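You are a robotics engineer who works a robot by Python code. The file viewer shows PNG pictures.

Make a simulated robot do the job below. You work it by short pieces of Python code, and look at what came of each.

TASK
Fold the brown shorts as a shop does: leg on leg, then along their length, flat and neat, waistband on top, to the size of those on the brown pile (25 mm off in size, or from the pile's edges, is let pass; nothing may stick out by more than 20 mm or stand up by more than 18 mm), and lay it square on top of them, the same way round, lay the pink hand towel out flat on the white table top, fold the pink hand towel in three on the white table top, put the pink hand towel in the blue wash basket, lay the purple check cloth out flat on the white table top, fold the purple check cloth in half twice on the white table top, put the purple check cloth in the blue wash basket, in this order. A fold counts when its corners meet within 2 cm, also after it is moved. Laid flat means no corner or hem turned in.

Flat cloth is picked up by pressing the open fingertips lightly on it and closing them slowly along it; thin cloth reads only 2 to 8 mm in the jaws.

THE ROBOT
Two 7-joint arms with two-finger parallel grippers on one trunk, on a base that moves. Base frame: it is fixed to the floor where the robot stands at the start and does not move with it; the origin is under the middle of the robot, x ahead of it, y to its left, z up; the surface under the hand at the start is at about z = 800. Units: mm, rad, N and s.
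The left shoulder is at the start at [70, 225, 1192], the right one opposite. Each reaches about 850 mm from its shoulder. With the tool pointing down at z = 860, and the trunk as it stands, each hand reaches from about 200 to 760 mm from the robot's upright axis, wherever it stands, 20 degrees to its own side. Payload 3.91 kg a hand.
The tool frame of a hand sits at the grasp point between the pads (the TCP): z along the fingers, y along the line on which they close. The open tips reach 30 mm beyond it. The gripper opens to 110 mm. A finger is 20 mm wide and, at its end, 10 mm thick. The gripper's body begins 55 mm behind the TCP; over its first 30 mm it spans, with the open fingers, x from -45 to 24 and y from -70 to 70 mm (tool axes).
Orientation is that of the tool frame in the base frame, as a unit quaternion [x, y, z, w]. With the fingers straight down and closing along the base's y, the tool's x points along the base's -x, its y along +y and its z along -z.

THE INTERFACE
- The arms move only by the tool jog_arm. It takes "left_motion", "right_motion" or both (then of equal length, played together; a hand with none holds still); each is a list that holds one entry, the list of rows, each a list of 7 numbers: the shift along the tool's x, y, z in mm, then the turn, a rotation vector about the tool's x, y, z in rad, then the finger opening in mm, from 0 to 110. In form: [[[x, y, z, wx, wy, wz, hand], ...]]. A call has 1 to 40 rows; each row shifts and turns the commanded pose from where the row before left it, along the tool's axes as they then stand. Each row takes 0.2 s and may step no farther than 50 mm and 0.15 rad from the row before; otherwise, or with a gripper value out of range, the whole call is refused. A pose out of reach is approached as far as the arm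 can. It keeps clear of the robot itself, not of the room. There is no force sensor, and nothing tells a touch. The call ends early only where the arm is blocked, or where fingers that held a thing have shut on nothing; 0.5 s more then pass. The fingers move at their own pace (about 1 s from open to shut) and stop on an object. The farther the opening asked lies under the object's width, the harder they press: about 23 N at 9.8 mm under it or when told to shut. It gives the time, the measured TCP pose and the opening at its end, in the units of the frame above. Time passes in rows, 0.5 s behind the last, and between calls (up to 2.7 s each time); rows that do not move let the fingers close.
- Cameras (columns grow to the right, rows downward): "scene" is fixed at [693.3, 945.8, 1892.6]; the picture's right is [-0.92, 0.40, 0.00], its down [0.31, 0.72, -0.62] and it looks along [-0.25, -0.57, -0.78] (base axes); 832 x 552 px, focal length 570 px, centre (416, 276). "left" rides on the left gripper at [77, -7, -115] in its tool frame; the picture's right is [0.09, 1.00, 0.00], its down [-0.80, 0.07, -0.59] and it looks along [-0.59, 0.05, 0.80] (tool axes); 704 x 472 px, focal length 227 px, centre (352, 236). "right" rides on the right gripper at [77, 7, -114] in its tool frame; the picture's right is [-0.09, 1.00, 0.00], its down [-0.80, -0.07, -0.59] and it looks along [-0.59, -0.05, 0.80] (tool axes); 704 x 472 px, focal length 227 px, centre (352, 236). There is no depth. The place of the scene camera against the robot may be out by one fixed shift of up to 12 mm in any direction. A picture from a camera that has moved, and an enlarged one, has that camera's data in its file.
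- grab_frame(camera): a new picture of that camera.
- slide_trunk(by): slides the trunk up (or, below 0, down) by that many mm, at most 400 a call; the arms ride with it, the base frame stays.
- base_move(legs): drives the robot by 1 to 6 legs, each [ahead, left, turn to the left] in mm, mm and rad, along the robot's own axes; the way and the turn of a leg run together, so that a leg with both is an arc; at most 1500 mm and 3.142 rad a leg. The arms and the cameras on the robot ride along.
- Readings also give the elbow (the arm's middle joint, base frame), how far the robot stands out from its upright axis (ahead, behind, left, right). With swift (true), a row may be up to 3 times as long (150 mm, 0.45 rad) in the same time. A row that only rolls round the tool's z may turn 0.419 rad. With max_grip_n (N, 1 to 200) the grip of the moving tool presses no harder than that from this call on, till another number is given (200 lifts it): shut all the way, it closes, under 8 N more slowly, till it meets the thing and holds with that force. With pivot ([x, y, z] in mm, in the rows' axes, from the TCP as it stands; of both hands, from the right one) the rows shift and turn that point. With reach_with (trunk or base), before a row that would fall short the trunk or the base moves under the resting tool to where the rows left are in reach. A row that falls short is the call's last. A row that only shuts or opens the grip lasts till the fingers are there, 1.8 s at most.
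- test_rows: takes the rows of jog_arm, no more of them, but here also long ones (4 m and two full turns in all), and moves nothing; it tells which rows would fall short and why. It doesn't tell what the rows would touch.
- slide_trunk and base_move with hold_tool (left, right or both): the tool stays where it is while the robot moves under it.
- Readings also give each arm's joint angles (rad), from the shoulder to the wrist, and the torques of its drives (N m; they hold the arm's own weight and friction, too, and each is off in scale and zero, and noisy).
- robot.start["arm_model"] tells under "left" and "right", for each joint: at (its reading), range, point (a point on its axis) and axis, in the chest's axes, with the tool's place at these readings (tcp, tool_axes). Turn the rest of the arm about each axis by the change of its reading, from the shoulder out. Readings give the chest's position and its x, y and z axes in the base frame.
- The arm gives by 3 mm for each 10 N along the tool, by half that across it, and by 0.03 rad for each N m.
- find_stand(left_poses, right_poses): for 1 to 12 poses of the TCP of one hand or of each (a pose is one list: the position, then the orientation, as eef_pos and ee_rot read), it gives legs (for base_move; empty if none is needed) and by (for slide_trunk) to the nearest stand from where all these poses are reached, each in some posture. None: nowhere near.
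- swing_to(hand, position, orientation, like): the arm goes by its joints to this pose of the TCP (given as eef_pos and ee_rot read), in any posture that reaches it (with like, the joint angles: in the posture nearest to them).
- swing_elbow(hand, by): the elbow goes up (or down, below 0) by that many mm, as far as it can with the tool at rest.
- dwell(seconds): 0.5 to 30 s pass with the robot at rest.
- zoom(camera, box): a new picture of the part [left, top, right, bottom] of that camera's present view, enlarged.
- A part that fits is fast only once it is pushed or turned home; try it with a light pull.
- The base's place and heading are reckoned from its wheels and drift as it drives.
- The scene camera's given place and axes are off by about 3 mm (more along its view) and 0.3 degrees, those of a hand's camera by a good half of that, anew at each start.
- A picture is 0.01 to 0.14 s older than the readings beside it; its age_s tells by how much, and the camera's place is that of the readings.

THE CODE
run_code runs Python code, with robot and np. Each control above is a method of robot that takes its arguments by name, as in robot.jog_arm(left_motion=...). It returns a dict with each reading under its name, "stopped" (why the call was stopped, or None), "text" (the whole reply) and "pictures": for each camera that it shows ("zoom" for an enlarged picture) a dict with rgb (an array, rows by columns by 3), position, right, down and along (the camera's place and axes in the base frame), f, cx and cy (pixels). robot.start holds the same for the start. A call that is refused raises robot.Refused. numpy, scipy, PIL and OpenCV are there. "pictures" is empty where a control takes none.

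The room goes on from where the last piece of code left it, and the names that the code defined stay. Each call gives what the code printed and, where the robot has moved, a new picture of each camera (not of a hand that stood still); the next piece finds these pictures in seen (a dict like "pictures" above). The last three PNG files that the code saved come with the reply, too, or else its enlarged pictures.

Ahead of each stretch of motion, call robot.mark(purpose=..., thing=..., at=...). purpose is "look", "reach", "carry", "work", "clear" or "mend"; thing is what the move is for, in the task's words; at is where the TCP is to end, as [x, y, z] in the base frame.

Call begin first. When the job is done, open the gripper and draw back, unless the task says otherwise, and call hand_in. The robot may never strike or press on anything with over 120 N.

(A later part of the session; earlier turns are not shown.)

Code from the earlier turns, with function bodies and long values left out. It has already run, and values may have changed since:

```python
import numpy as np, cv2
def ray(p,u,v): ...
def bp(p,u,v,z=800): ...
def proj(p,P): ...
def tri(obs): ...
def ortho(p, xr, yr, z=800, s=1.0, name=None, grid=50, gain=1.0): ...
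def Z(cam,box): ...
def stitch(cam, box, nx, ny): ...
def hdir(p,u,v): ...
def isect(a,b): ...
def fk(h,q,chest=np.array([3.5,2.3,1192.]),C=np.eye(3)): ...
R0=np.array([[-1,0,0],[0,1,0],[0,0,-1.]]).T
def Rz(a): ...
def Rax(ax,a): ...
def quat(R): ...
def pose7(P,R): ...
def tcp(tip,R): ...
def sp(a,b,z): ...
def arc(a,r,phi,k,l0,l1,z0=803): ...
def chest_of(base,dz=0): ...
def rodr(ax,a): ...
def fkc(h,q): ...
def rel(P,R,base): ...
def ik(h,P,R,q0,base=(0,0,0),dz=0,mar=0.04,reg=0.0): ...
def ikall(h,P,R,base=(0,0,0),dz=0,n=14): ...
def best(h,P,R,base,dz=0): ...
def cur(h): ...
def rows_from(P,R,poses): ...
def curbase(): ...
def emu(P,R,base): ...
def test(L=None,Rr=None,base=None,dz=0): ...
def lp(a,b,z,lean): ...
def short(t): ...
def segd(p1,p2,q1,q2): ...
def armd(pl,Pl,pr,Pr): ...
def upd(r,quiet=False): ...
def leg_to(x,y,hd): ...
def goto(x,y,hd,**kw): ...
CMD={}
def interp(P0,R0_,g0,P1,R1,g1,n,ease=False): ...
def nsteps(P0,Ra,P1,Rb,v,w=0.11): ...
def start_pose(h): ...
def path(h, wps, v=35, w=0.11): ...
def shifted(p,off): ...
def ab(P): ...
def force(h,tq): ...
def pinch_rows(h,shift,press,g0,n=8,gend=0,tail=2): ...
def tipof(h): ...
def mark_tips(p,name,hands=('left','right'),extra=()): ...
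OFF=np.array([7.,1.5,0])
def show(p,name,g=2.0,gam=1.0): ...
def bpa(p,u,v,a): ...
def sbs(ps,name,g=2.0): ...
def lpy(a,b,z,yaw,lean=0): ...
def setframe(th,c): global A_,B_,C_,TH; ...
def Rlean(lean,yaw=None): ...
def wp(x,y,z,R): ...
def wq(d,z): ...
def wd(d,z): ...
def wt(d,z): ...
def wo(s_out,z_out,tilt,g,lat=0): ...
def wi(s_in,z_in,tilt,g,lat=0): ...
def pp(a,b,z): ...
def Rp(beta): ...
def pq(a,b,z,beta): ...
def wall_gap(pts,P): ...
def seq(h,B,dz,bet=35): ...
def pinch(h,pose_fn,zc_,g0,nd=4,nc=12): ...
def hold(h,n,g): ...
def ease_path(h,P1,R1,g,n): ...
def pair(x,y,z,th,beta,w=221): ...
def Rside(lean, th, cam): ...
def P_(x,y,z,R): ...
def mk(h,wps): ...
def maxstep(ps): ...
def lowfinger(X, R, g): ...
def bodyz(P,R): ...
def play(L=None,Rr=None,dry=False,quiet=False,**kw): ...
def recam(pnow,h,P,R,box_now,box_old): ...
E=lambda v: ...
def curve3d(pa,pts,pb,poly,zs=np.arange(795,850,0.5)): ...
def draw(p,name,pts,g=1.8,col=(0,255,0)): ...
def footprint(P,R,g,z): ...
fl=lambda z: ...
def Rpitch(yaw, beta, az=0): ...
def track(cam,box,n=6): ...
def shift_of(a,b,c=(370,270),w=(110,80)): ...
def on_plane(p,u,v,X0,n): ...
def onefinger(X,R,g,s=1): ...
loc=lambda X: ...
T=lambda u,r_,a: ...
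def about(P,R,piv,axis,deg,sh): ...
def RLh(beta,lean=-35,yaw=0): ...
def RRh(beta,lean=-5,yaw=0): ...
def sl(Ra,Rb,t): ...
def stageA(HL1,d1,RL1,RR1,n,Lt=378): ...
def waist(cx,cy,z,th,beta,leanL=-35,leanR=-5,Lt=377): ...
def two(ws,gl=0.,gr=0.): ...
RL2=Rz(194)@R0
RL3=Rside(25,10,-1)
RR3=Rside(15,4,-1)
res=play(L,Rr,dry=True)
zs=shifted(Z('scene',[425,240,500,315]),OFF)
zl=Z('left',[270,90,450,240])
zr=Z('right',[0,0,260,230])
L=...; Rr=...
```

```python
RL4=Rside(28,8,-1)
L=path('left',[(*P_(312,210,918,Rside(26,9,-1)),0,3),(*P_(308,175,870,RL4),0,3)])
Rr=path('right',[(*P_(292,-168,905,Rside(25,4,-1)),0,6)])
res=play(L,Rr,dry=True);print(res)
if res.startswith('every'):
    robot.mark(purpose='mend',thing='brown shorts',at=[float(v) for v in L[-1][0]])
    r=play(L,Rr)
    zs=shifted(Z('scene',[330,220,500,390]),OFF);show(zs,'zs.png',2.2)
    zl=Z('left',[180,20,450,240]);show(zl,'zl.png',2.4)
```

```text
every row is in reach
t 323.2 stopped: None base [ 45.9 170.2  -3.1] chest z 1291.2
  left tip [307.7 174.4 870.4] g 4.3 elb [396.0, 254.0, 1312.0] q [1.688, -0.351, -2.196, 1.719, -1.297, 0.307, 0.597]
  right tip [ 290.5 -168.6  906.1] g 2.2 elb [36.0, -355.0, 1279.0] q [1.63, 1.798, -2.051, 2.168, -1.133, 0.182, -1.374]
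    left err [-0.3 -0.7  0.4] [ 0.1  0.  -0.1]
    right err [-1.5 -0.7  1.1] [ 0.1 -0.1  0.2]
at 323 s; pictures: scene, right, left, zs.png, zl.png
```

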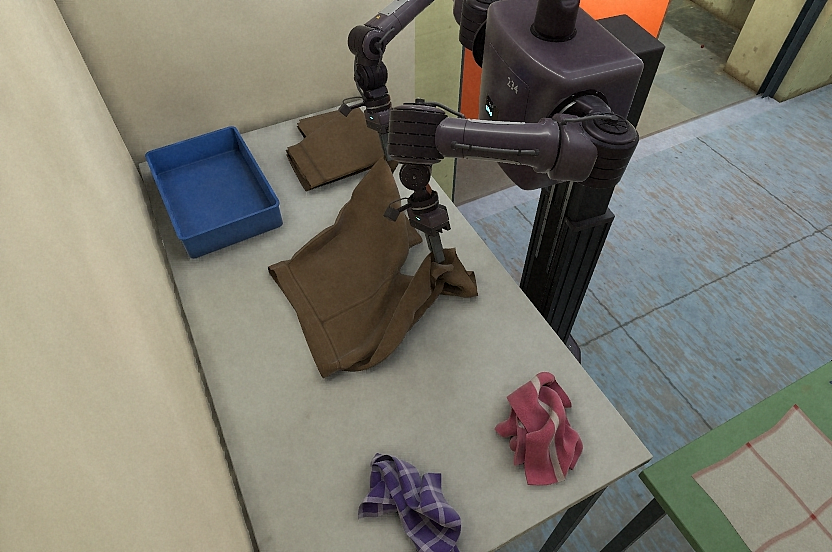

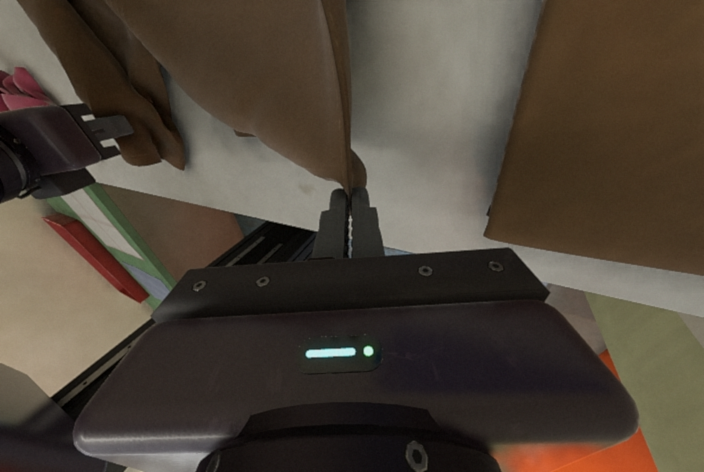

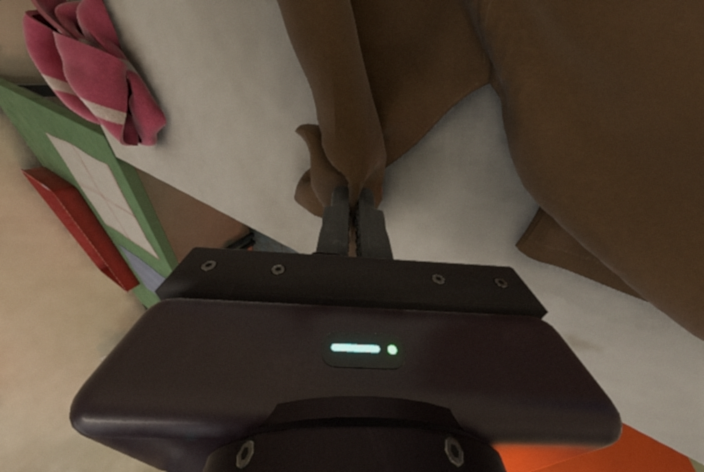

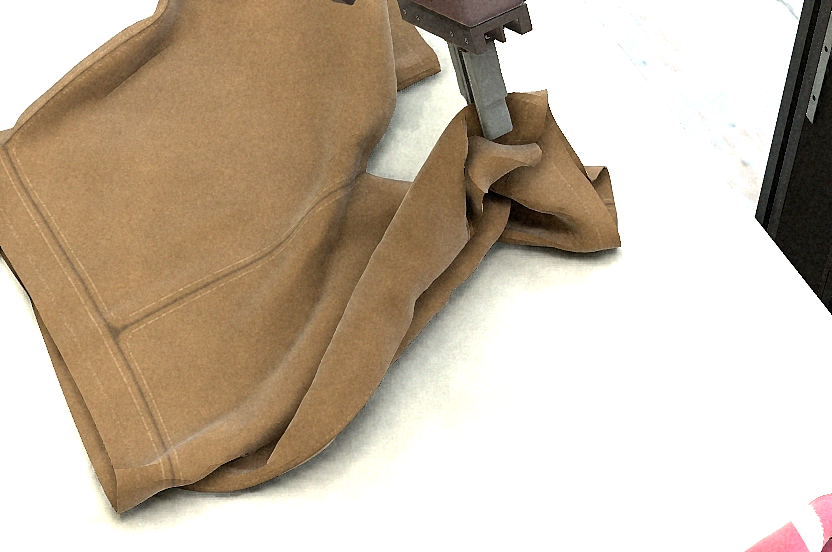

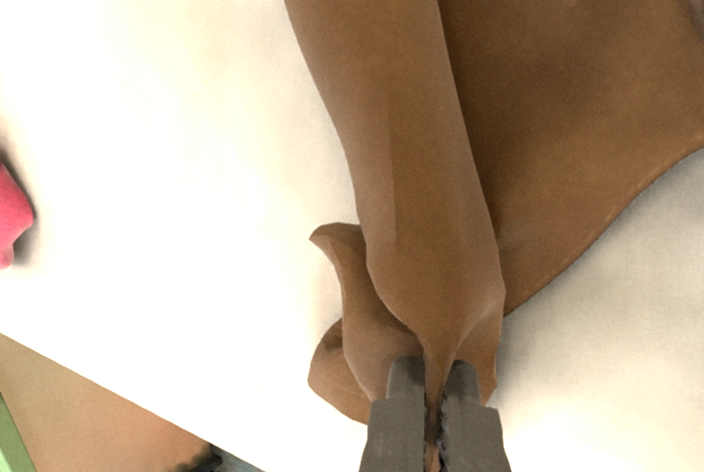

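```python
RL5=Rside(0,6,-1)
L=path('left',[(*P_(290,245,865,Rside(14,7,-1)),0,3),(*P_(272,292,826,RL5),0,4),(*P_(272,292,826,RL5),34,3),(*P_(278,305,875,RL5),50,3)])
res=play(L,None,dry=True);print(res)
if res.startswith('every'):
    robot.mark(purpose='mend',thing='brown shorts',at=[float(v) for v in L[-1][0]])
    r=play(L,None)
    zs=shifted(Z('scene',[400,260,510,370]),OFF);show(zs,'zs.png',2.2)
    zl=Z('left',[230,40,470,240]);show(zl,'zl.png',2.4)
```

```text
every row is in reach
t 327.0 stopped: None base [ 45.9 170.2  -3.1] chest z 1292.4
  left tip [277.2 305.3 876.4] g 50.0 elb [382.0, 547.0, 1288.0] q [1.6, 0.668, -2.231, 2.445, -1.107, -0.464, 0.246]
  right tip [ 290.6 -167.9  906.6] g 2.2 elb [37.0, -355.0, 1281.0] q [1.628, 1.794, -2.054, 2.161, -1.127, 0.183, -1.377]
    left err [-0.9  0.2  1.4] [ 0.1 -0.1 -0.2]
at 327 s; pictures: scene, left, zs.png, zl.png
```

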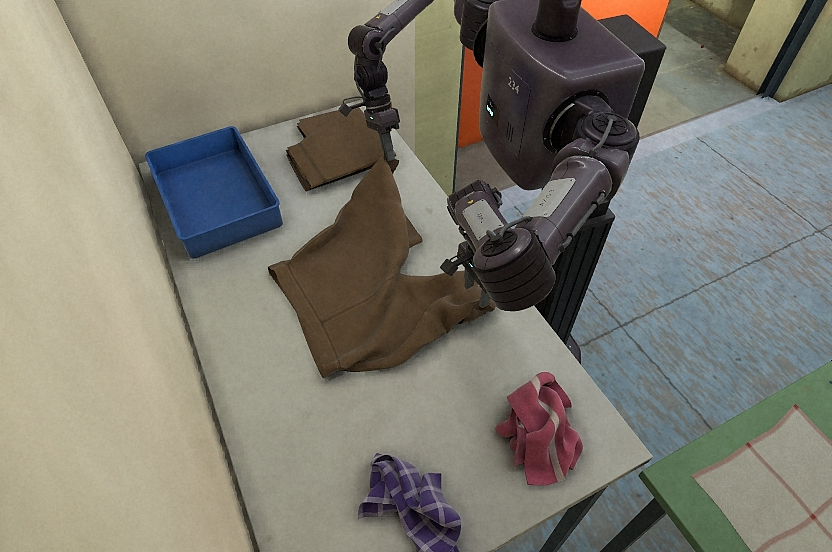

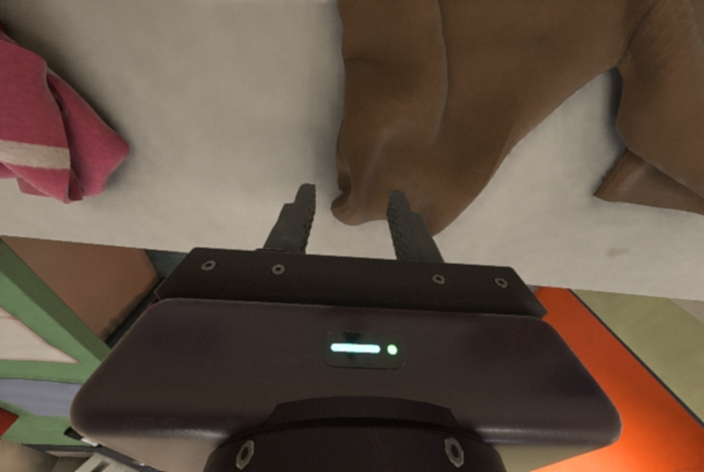

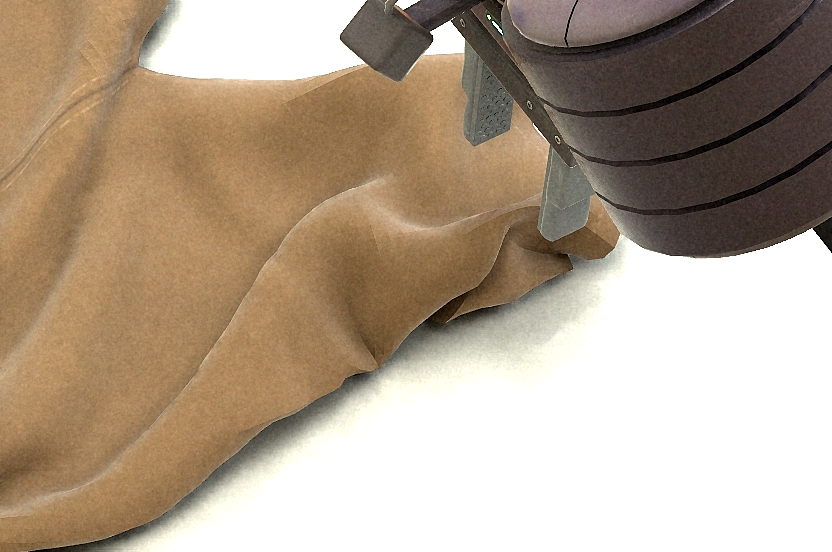

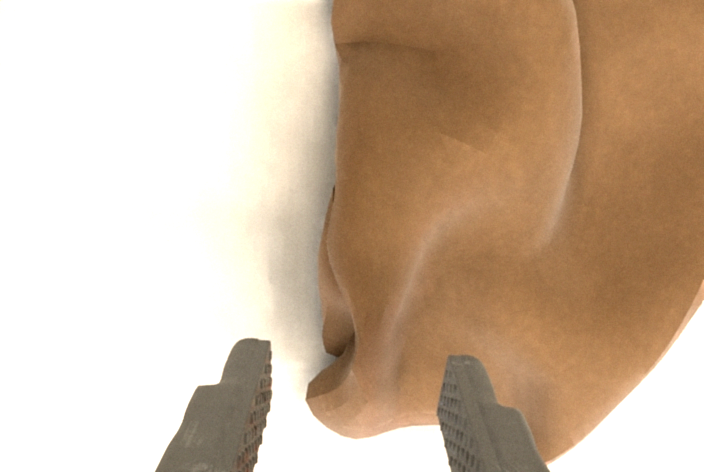

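```python
S=shifted(robot.grab_frame(camera='scene')['pictures']['scene'],OFF)
ortho(S,(130,760),(-250,480),z=805,s=1.1,name='o.png',gain=1.7);
for y in (20,60,100,140):
    R_=Rpitch(186,12,-10)
    print(y,short(test([(*P_(450,230,930,R_),20),(*P_(640,y,860,R_),20),(*P_(645,y,800,R_),20)],None))[:160])
```

```text
20 left hand would fall short: row 2, 3 (row 2: the arm would meet the robot's body; short by 20.0 mm and 0.0 rad; no clear posture reaches the last pose from here
60 left hand would fall short: row 3 (row 3: the arm would meet the robot's body; short by 26.0 mm and 0.0 rad; another posture of the arm reaches the last pose)
100 every row is in reach
140 every row is in reach
at 327 s; pictures: scene, o.png
```

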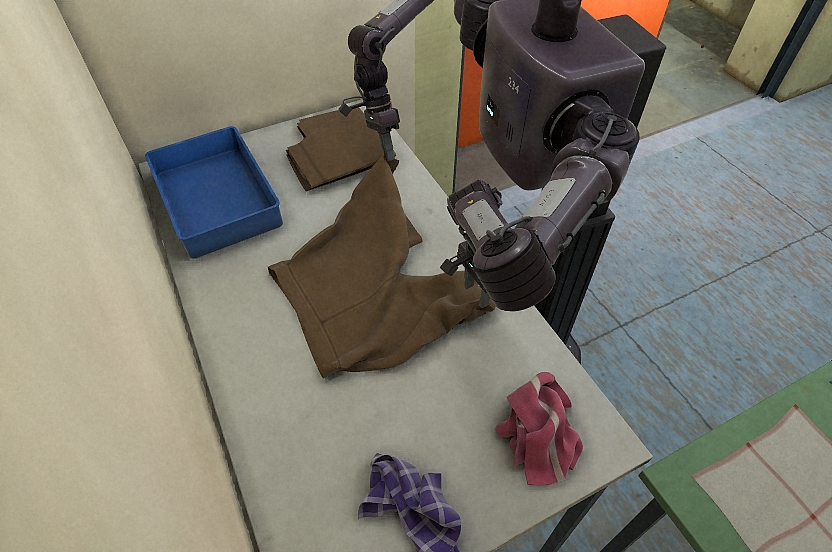

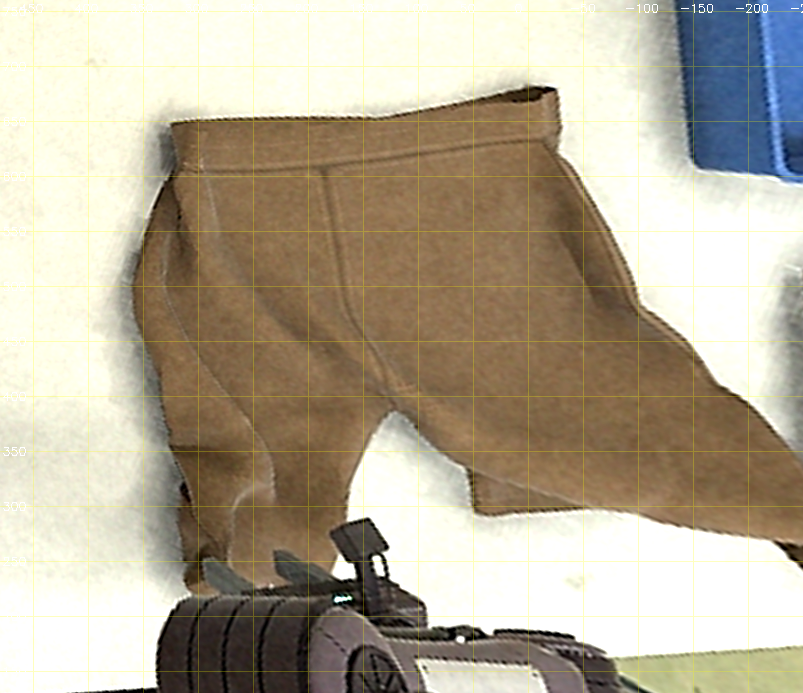

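```python
B=(-60,130,-8)
Rv=Rz(186)@R0
print(short(test([(*P_(230,120,890,Rv),10),(*P_(300,40,830,Rv),10),(*P_(300,40,800,Rv),10),(*P_(205,95,800,Rv),10)],[(*CMD['right'],0),(*P_(215,-150,850,Rside(40,5,-1)),0),(*P_(215,-170,820,Rside(45,5,-1)),0)],base=B)))
```

```text
REFUSED give rows for one hand, or as many for the one as for the other
at 327 s; pictures: none, as the robot has not moved
```

```python
print(short(test([(*P_(230,120,890,Rv),10),(*P_(300,40,830,Rv),10),(*P_(300,40,800,Rv),10),(*P_(205,95,800,Rv),10)],None,base=B)))
print(short(test(None,[(*CMD['right'],0),(*P_(215,-150,850,Rside(40,5,-1)),0),(*P_(215,-170,820,Rside(45,5,-1)),0)],base=B)))
qr=robot.grab_frame(camera='right')['pictures']['right'];ql=robot.grab_frame(camera='left')['pictures']['left']
print(bp(ql,594,195,803).round(),bp(ql,627,152,803).round(),bp(ql,704,212,803).round())
zl=Z('left',[540,40,704,240]);show(zl,'zl.png',2.4)
```

```text
every row is in reach
every row is in reach
[296.  50. 803.] [340.  55. 803.] [301. -86. 803.]
at 327 s; pictures: scene, zl.png
```

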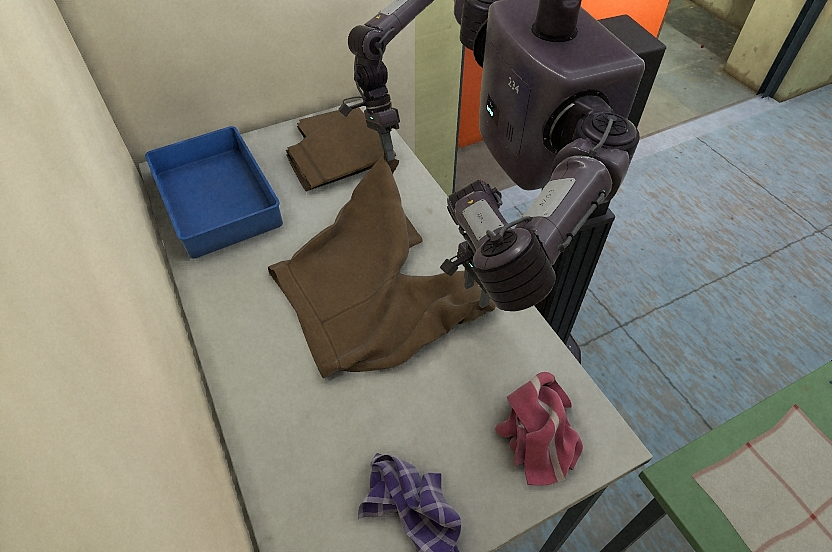

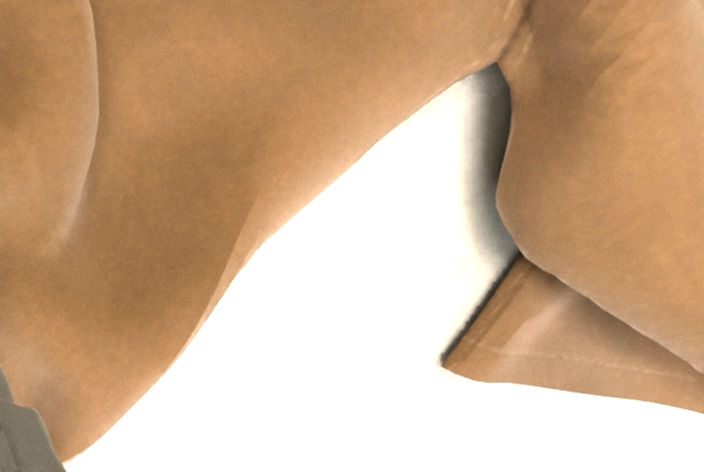

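```python
robot.mark(purpose='mend',thing='brown shorts',at=[308.,36.,830.])
r=goto(*B,hold_tool='right');CMD.clear()
Rv=Rz(186)@R0
L=path('left',[(*P_(270,110,875,Rv),6,6),(*P_(304,38,825,Rv),3,4),(*P_(308,35,806,Rv),3,2),(*P_(308,35,801,Rv),3,2)])
res=play(L,None,dry=True);print(res)
if res.startswith('every'):
    r=play(L,None)
```

```text
t 330.1 stopped: None base [-59.1 124.8  -8. ] chest z 1293.6
  left tip [184.1 244.5 875.6] g 50.0 elb [306.9, 475.9, 1288.0] q [1.597, 0.663, -2.236, 2.442, -1.105, -0.469, 0.248]
  right tip [ 294.  -167.9  906.1] g 2.2 elb [56.0, -397.0, 1291.0] q [1.623, 1.232, -2.026, 1.911, -0.99, 0.274, -1.112]
every row is in reach
t 333.5 stopped: None base [-59.2 124.8  -8. ] chest z 1293.9
  left tip [307.3  33.8 802.6] g 2.2 elb [330.0, 285.0, 1237.0] q [1.41, 0.012, -2.063, 1.513, -1.068, -0.138, 0.183]
  right tip [ 293.2 -168.4  906.3] g 2.2 elb [56.0, -397.0, 1291.0] q [1.623, 1.232, -2.026, 1.916, -0.99, 0.272, -1.11]
    left err [-0.8 -1.2  1.6] [ 0.  -0.1  0.3]
at 334 s; pictures: scene, left
```

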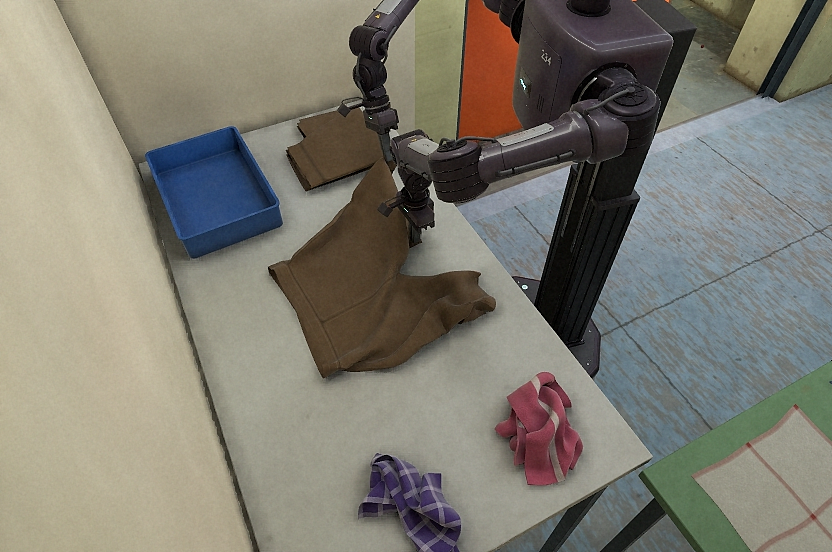

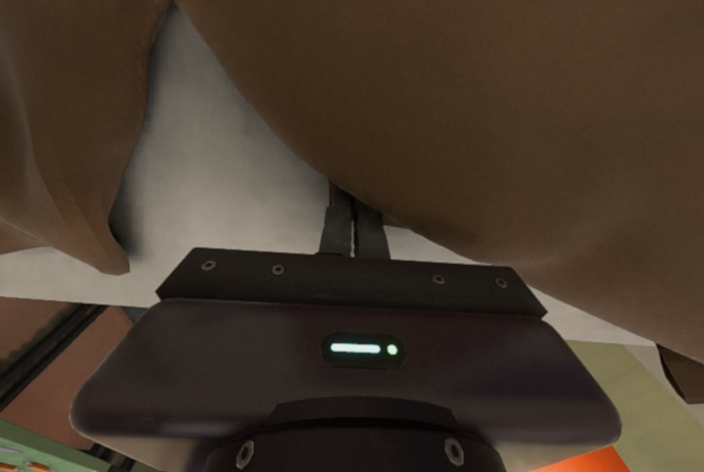

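```python
L=path('left',[(*P_(260,60,801,Rv),3,4),(*P_(212,72,801,Rv),3,4),(*P_(212,72,800.3,Rv),3,2)])
Rr=path('right',[(*P_(268,-158,895,Rside(22,5,-1)),0,4),(*P_(240,-158,865,Rside(20,8,-1)),0,4),(*P_(234,-166,840,Rside(20,10,-1)),0,2)])
res=play(L,Rr,dry=True);print(res)
if res.startswith('every'):
    robot.mark(purpose='mend',thing='brown shorts',at=[float(v) for v in L[-1][0]])
    r=play(L,Rr)
    S=shifted(robot.grab_frame(camera='scene')['pictures']['scene'],OFF)
    ortho(S,(130,760),(-280,480),z=805,s=1.1,name='o.png',gain=1.7);
```

```text
every row is in reach
t 336.2 stopped: None base [-59.2 124.8  -8. ] chest z 1294.1
  left tip [212.3  71.3 802.5] g 2.2 elb [330.0, 301.0, 1224.0] q [1.37, 0.063, -2.094, 1.829, -1.098, -0.333, 0.419]
  right tip [ 234.2 -165.2  839.6] g 2.2 elb [50.0, -398.0, 1274.0] q [1.477, 1.246, -2.103, 1.984, -0.88, 0.061, -1.223]
    left err [ 0.2 -0.7  2.2] [ 0.  -0.2  0.4]
    right err [ 0.2  0.8 -0.4] [-0.   0.1 -0.2]
at 336 s; pictures: scene, right, left, o.png
```

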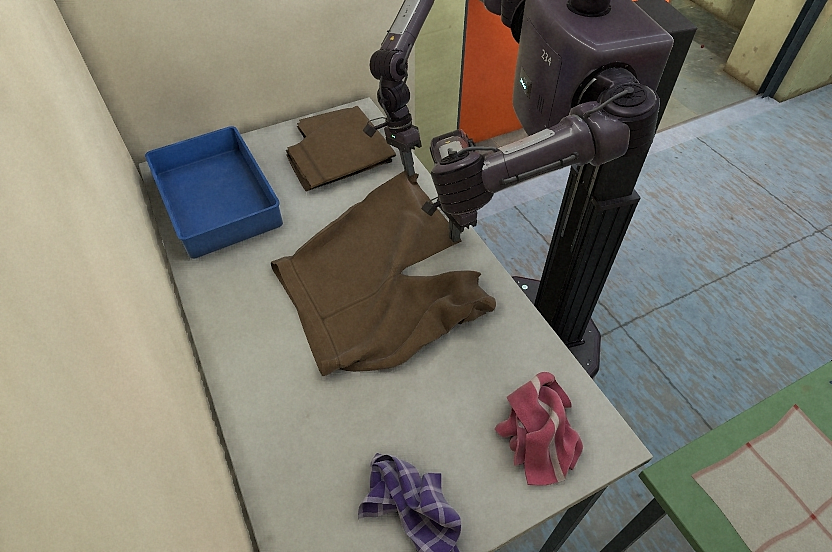

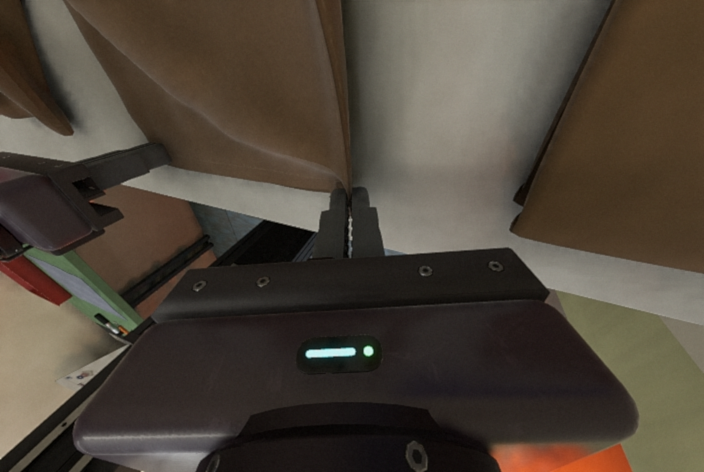

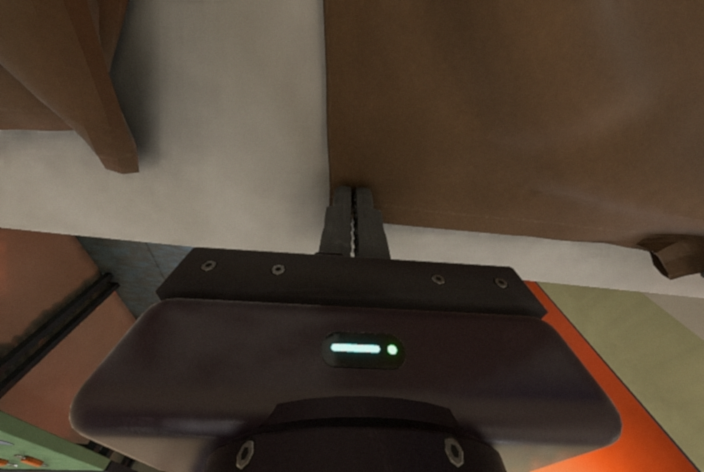

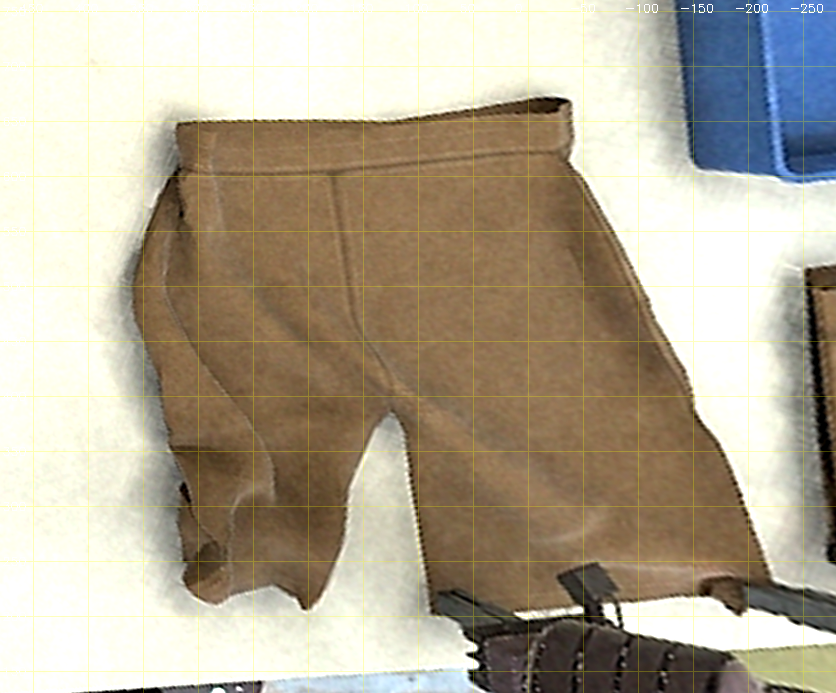

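```python
zl=Z('left',[620,215,704,300]);show(zl,'zl.png',2.6)
zs=shifted(Z('scene',[385,155,435,205]),OFF);show(zs,'zs.png',2.4)
zs2=shifted(Z('scene',[255,235,335,300]),OFF);show(zs2,'zs2.png',2.2)
```

```text
at 336 s; pictures: zl.png, zs.png, zs2.png
```

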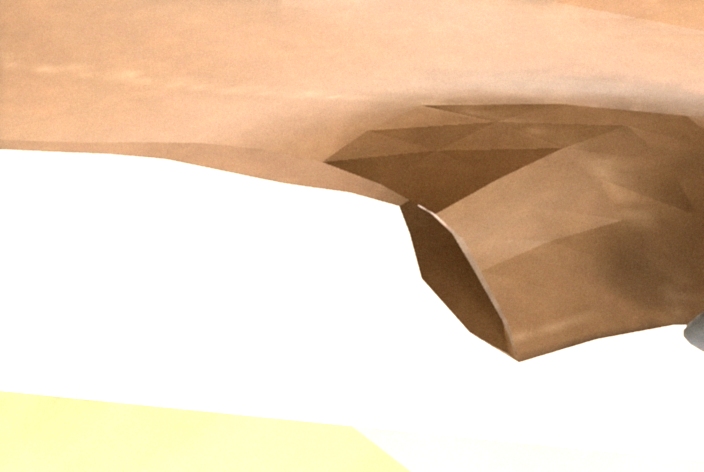

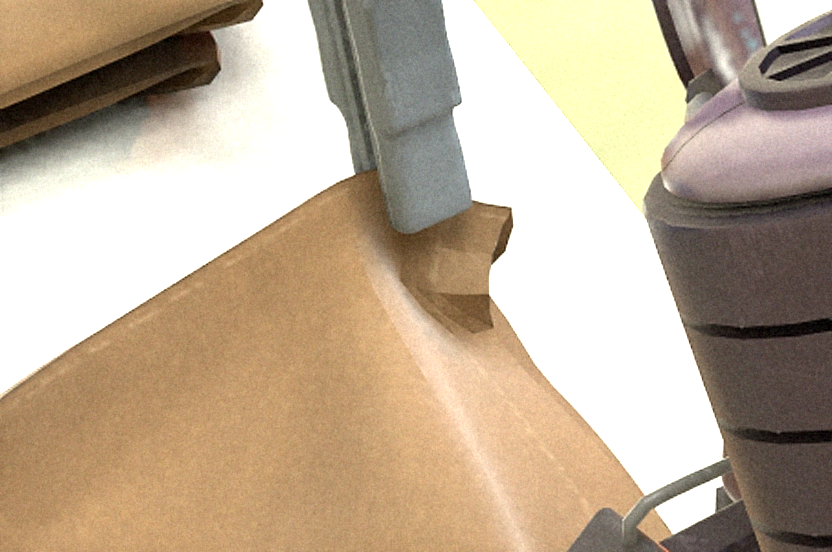

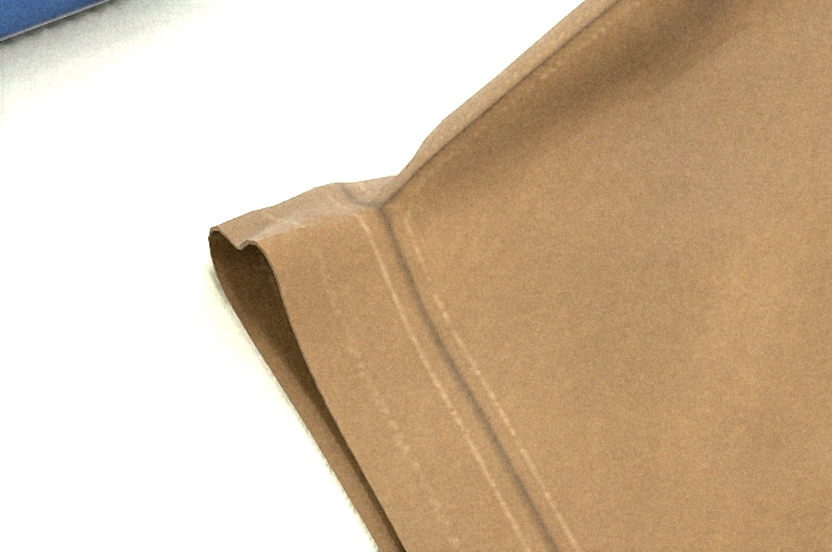

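```python
Ra=Rside(20,10,-1)
Rr=path('right',[(*P_(232,-180,820,Ra),0,2),(*P_(232,-180,820,Ra),28,2),(*P_(226,-176,862,Rside(6,10,-1)),20,3)])
robot.mark(purpose='mend',thing='brown shorts',at=[float(v) for v in Rr[-1][0]])
r=play(None,Rr)
zr=Z('right',[270,110,430,240]);show(zr,'zr.png',2.6)
zs=shifted(Z('scene',[390,160,450,215]),OFF);show(zs,'zs.png',2.4)
zl=Z('left',[604,190,704,290]);show(zl,'zl.png',2.6)
```

```text
t 338.7 stopped: None base [-59.2 124.8  -8. ] chest z 1292.7
  left tip [211.8  71.1 802.5] g 2.2 elb [330.0, 301.0, 1224.0] q [1.372, 0.065, -2.091, 1.833, -1.1, -0.33, 0.421]
  right tip [ 226.9 -175.4  862.1] g 20.5 elb [58.0, -396.0, 1284.0] q [1.583, 1.22, -2.126, 2.152, -1.04, -0.199, -1.033]
    right err [0.9 0.6 0.1] [ 0.1 -0.2 -0.1]
at 339 s; pictures: scene, right, zr.png, zs.png, zl.png
```

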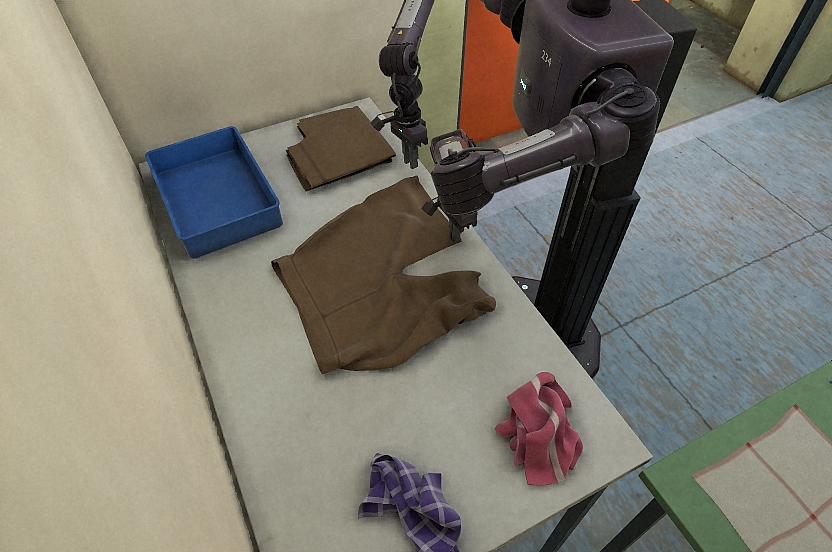

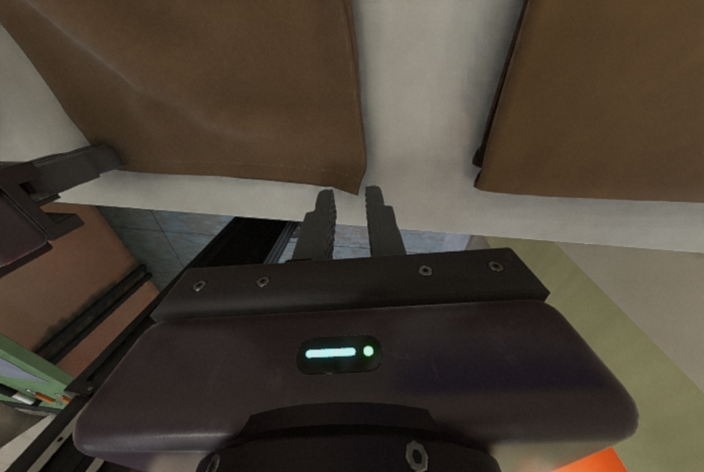

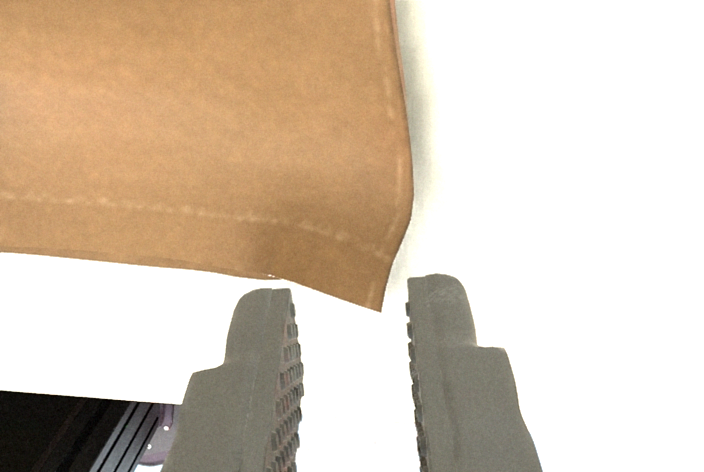

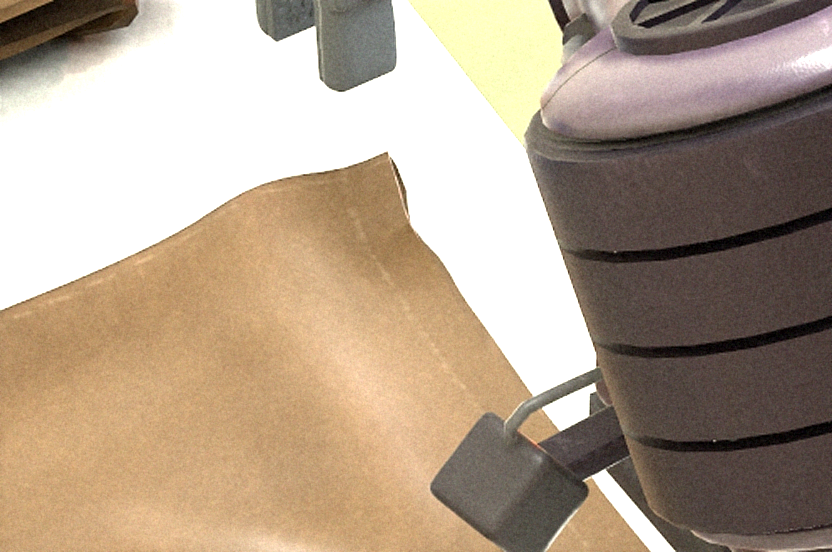

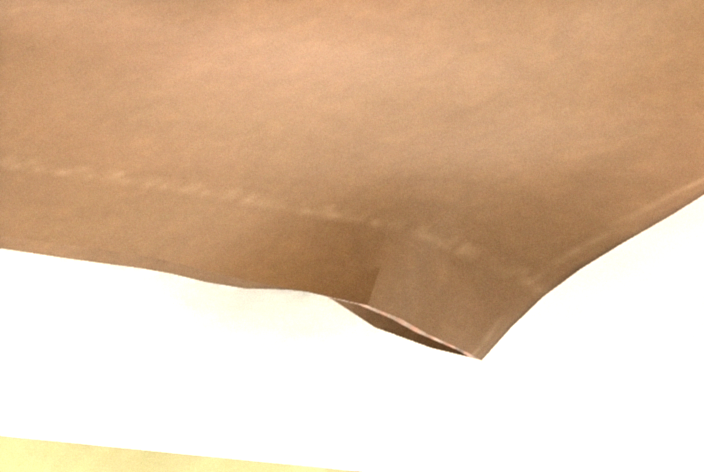

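```python
L=path('left',[(*P_(214,72,830,Rv),20,2),(*P_(275,60,905,Rz(193)@R0),56,4)])
Rr=path('right',[(*P_(250,-150,930,Rside(10,0,-1)),30,6)])
robot.mark(purpose='reach',thing='brown shorts',at=[260.,300.,935.])
r=play(L,Rr,quiet=True)
r=goto(-70,390,-15);CMD.clear()
zl=Z('left',[230,20,500,240]);show(zl,'zl.png',2.4)
zs=shifted(Z('scene',[400,250,510,370]),OFF);show(zs,'zs.png',2.2)
```

```text
t 342.7 stopped: None base [-72.7 381.4 -15.1] chest z 1293.7
  left tip [250.4 278.4 906. ] g 56.2 elb [349.0, 533.0, 1290.0] q [1.578, 0.157, -1.892, 1.883, -1.26, -0.096, 0.506]
  right tip [200.6  73.8 930.5] g 30.2 elb [-24.0, -149.0, 1299.0] q [1.688, 1.236, -1.986, 2.229, -1.171, -0.042, -0.757]
at 343 s; pictures: scene, right, left, zl.png, zs.png
```

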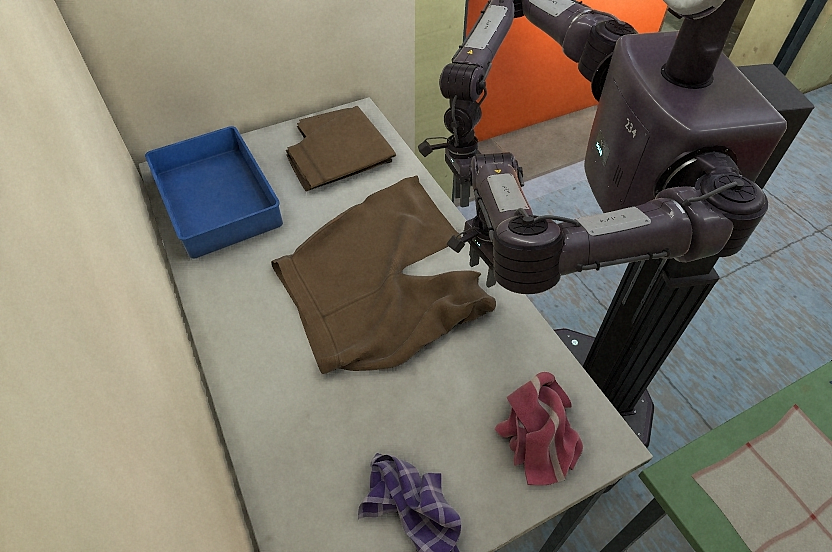

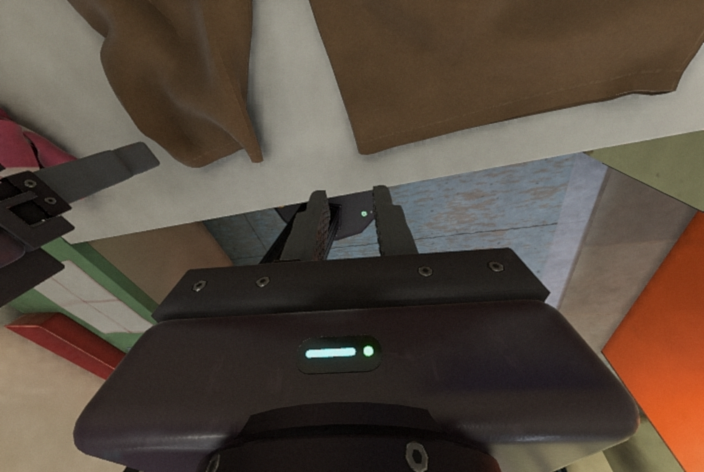

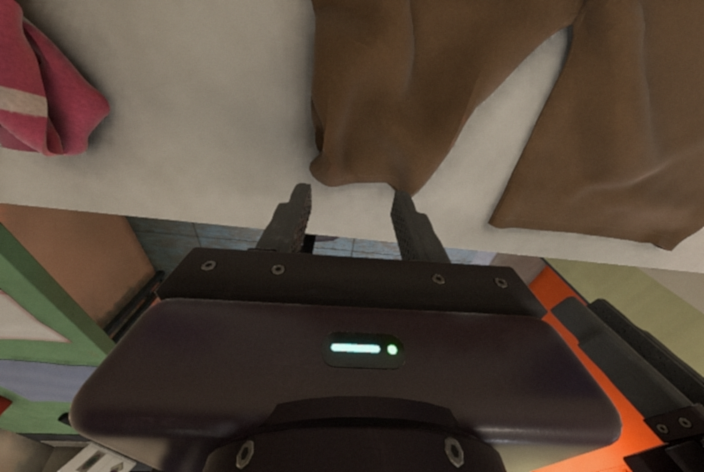

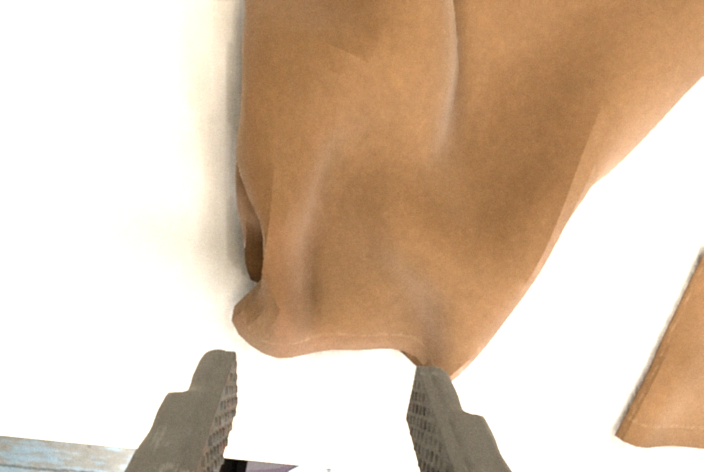

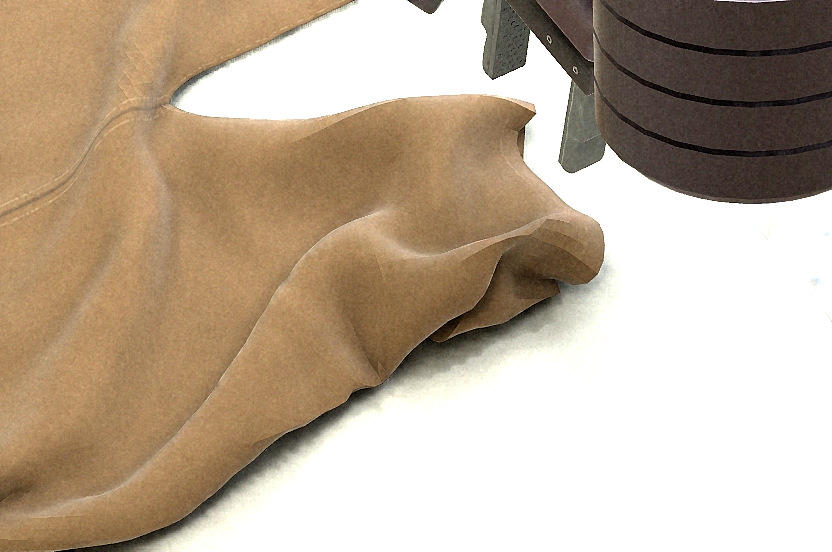

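```python
mark_tips(zs,'mt.png',hands=('left',))
curve3d(zs,[(430,258),(470,245),(510,234),(545,220),(570,210)],zl,[(335,150),(315,200),(300,260),(295,310),(290,350)],zs=np.arange(800,880,0.5))
print('lobe',tri([(zs,600,262),(zl,235,320)]),'shelf',tri([(zs,558,293),(zl,255,280)]),'inner tab',tri([(zs,534,106),(zl,447,385)]))
```

```text
(430, 258) [309.6 287.  831.5] 0.4
(470, 245) [290.1 291.5 837.5] 0.3
(510, 234) [268.6 293.  837. ] 0.4
(545, 220) [248.3 291.9 836.5] 0.2
(570, 210) [233.9 291.4 836.5] 0.3
lobe (array([233.35, 319.35, 825.05]), [np.float64(2.8), np.float64(2.8)]) shelf (array([249.02, 313.62, 801.48]), [np.float64(0.4), np.float64(0.4)]) inner tab (array([204.12, 196.17, 793.67]), [np.float64(3.8), np.float64(3.8)])
at 343 s; pictures: mt.png
```

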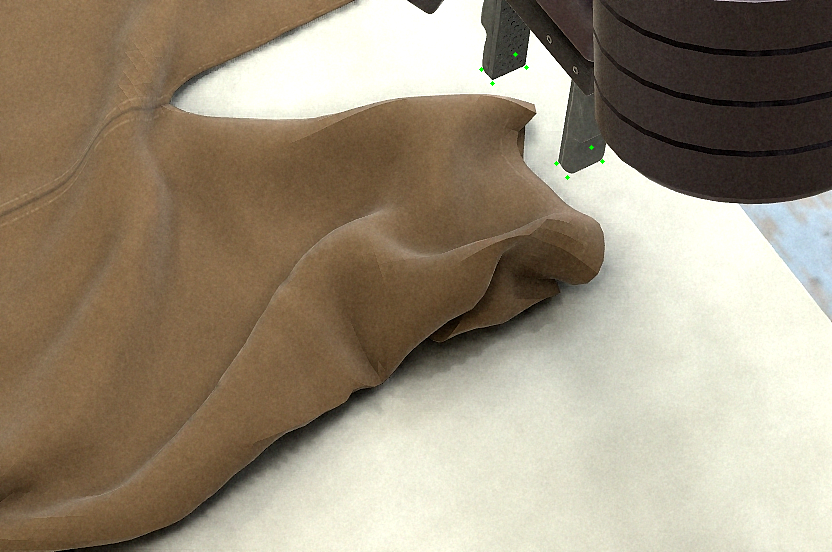

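```python
Rv=Rz(184)@R0;RLu=Rpitch(184,-25,10)
L=path('left',[(*P_(258,292,850,Rv),50,3),(*P_(258,292,818,Rv),50,2)])
L+=[(L[-1][0],Rv,float(g)) for g in (38,26,14,0,0,0)]
L+=interp(L[-1][0],Rv,0,*P_(280,288,900,Rpitch(184,-8,10)),0,4);L+=interp(L[-1][0],L[-1][1],0,*P_(335,280,985,RLu),0,5)
RRh_=Rpitch(180+40,82,40)
Rr=ease_path('right',*P_(225,185,915,RRh_),40,len(L))
print(maxstep(L),maxstep(Rr),play(L,Rr,dry=True),min(bodyz(P,R) for P,R,g in Rr))
```

```text
(np.float64(0.059), np.float64(21.5)) (np.float64(0.097), np.float64(6.6)) every row is in reach 882.2676504882348
at 343 s; pictures: scene
```

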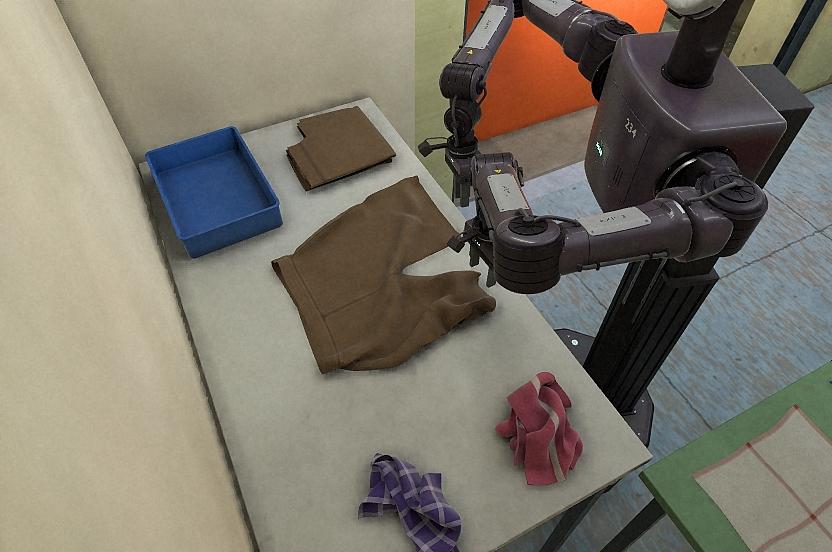

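```python
Rr=ease_path('right',*P_(200,175,912,RRh_),40,len(L))
robot.mark(purpose='mend',thing='brown shorts',at=[float(v) for v in L[-1][0]])
r=play(L,Rr)
zr=Z('right',[220,0,500,190]);show(zr,'zr.png',2.8)
```

```text
t 347.2 stopped: None base [-72.7 381.5 -15.1] chest z 1294.4
  left tip [335.3 278.6 985.7] g 4.7 elb [350.0, 570.0, 1337.0] q [1.737, 0.276, -1.915, 1.496, -1.236, 0.609, -0.003]
  right tip [199.5 173.5 912.1] g 39.2 elb [-83.0, -140.0, 1214.0] q [0.73, 1.293, -2.176, 2.011, 0.824, 0.438, -2.398]
    left err [ 0.2 -1.3  0.7] [-0.2 -0.3 -0.1]
    right err [-0.5 -1.4  0.1] [-0.1  0.1 -0.1]
at 347 s; pictures: scene, right, left, zr.png
```

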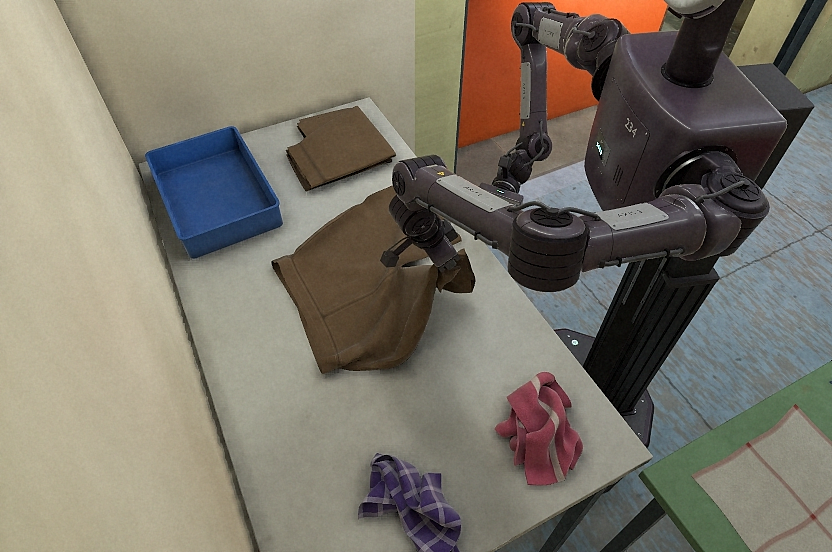

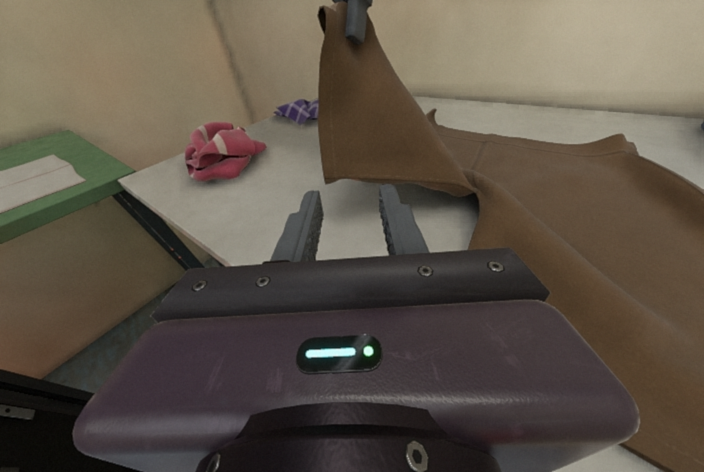

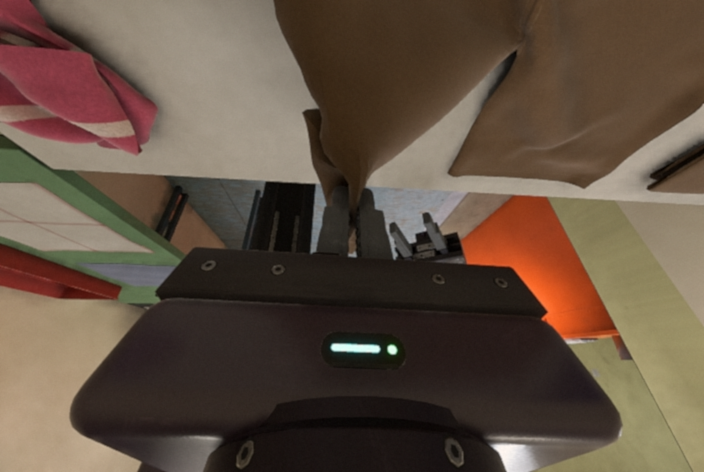

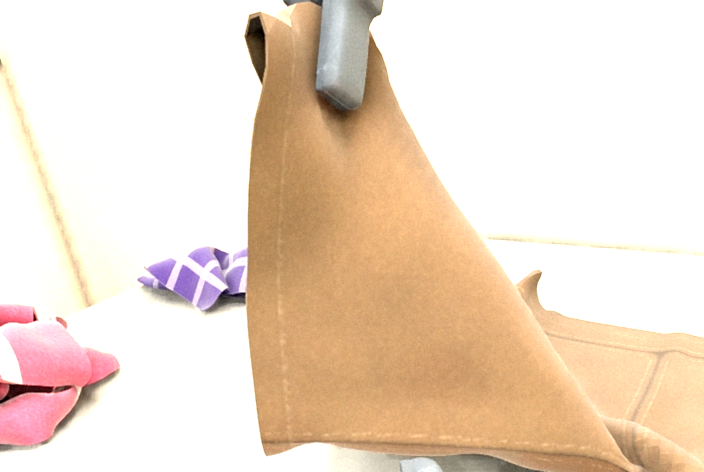

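```python
zs=shifted(Z('scene',[415,240,485,310]),OFF);show(zs,'zs.png',2.8)
zl=Z('left',[270,80,400,220]);show(zl,'zl.png',2.8)
```

```text
at 348 s; pictures: zs.png, zl.png
```

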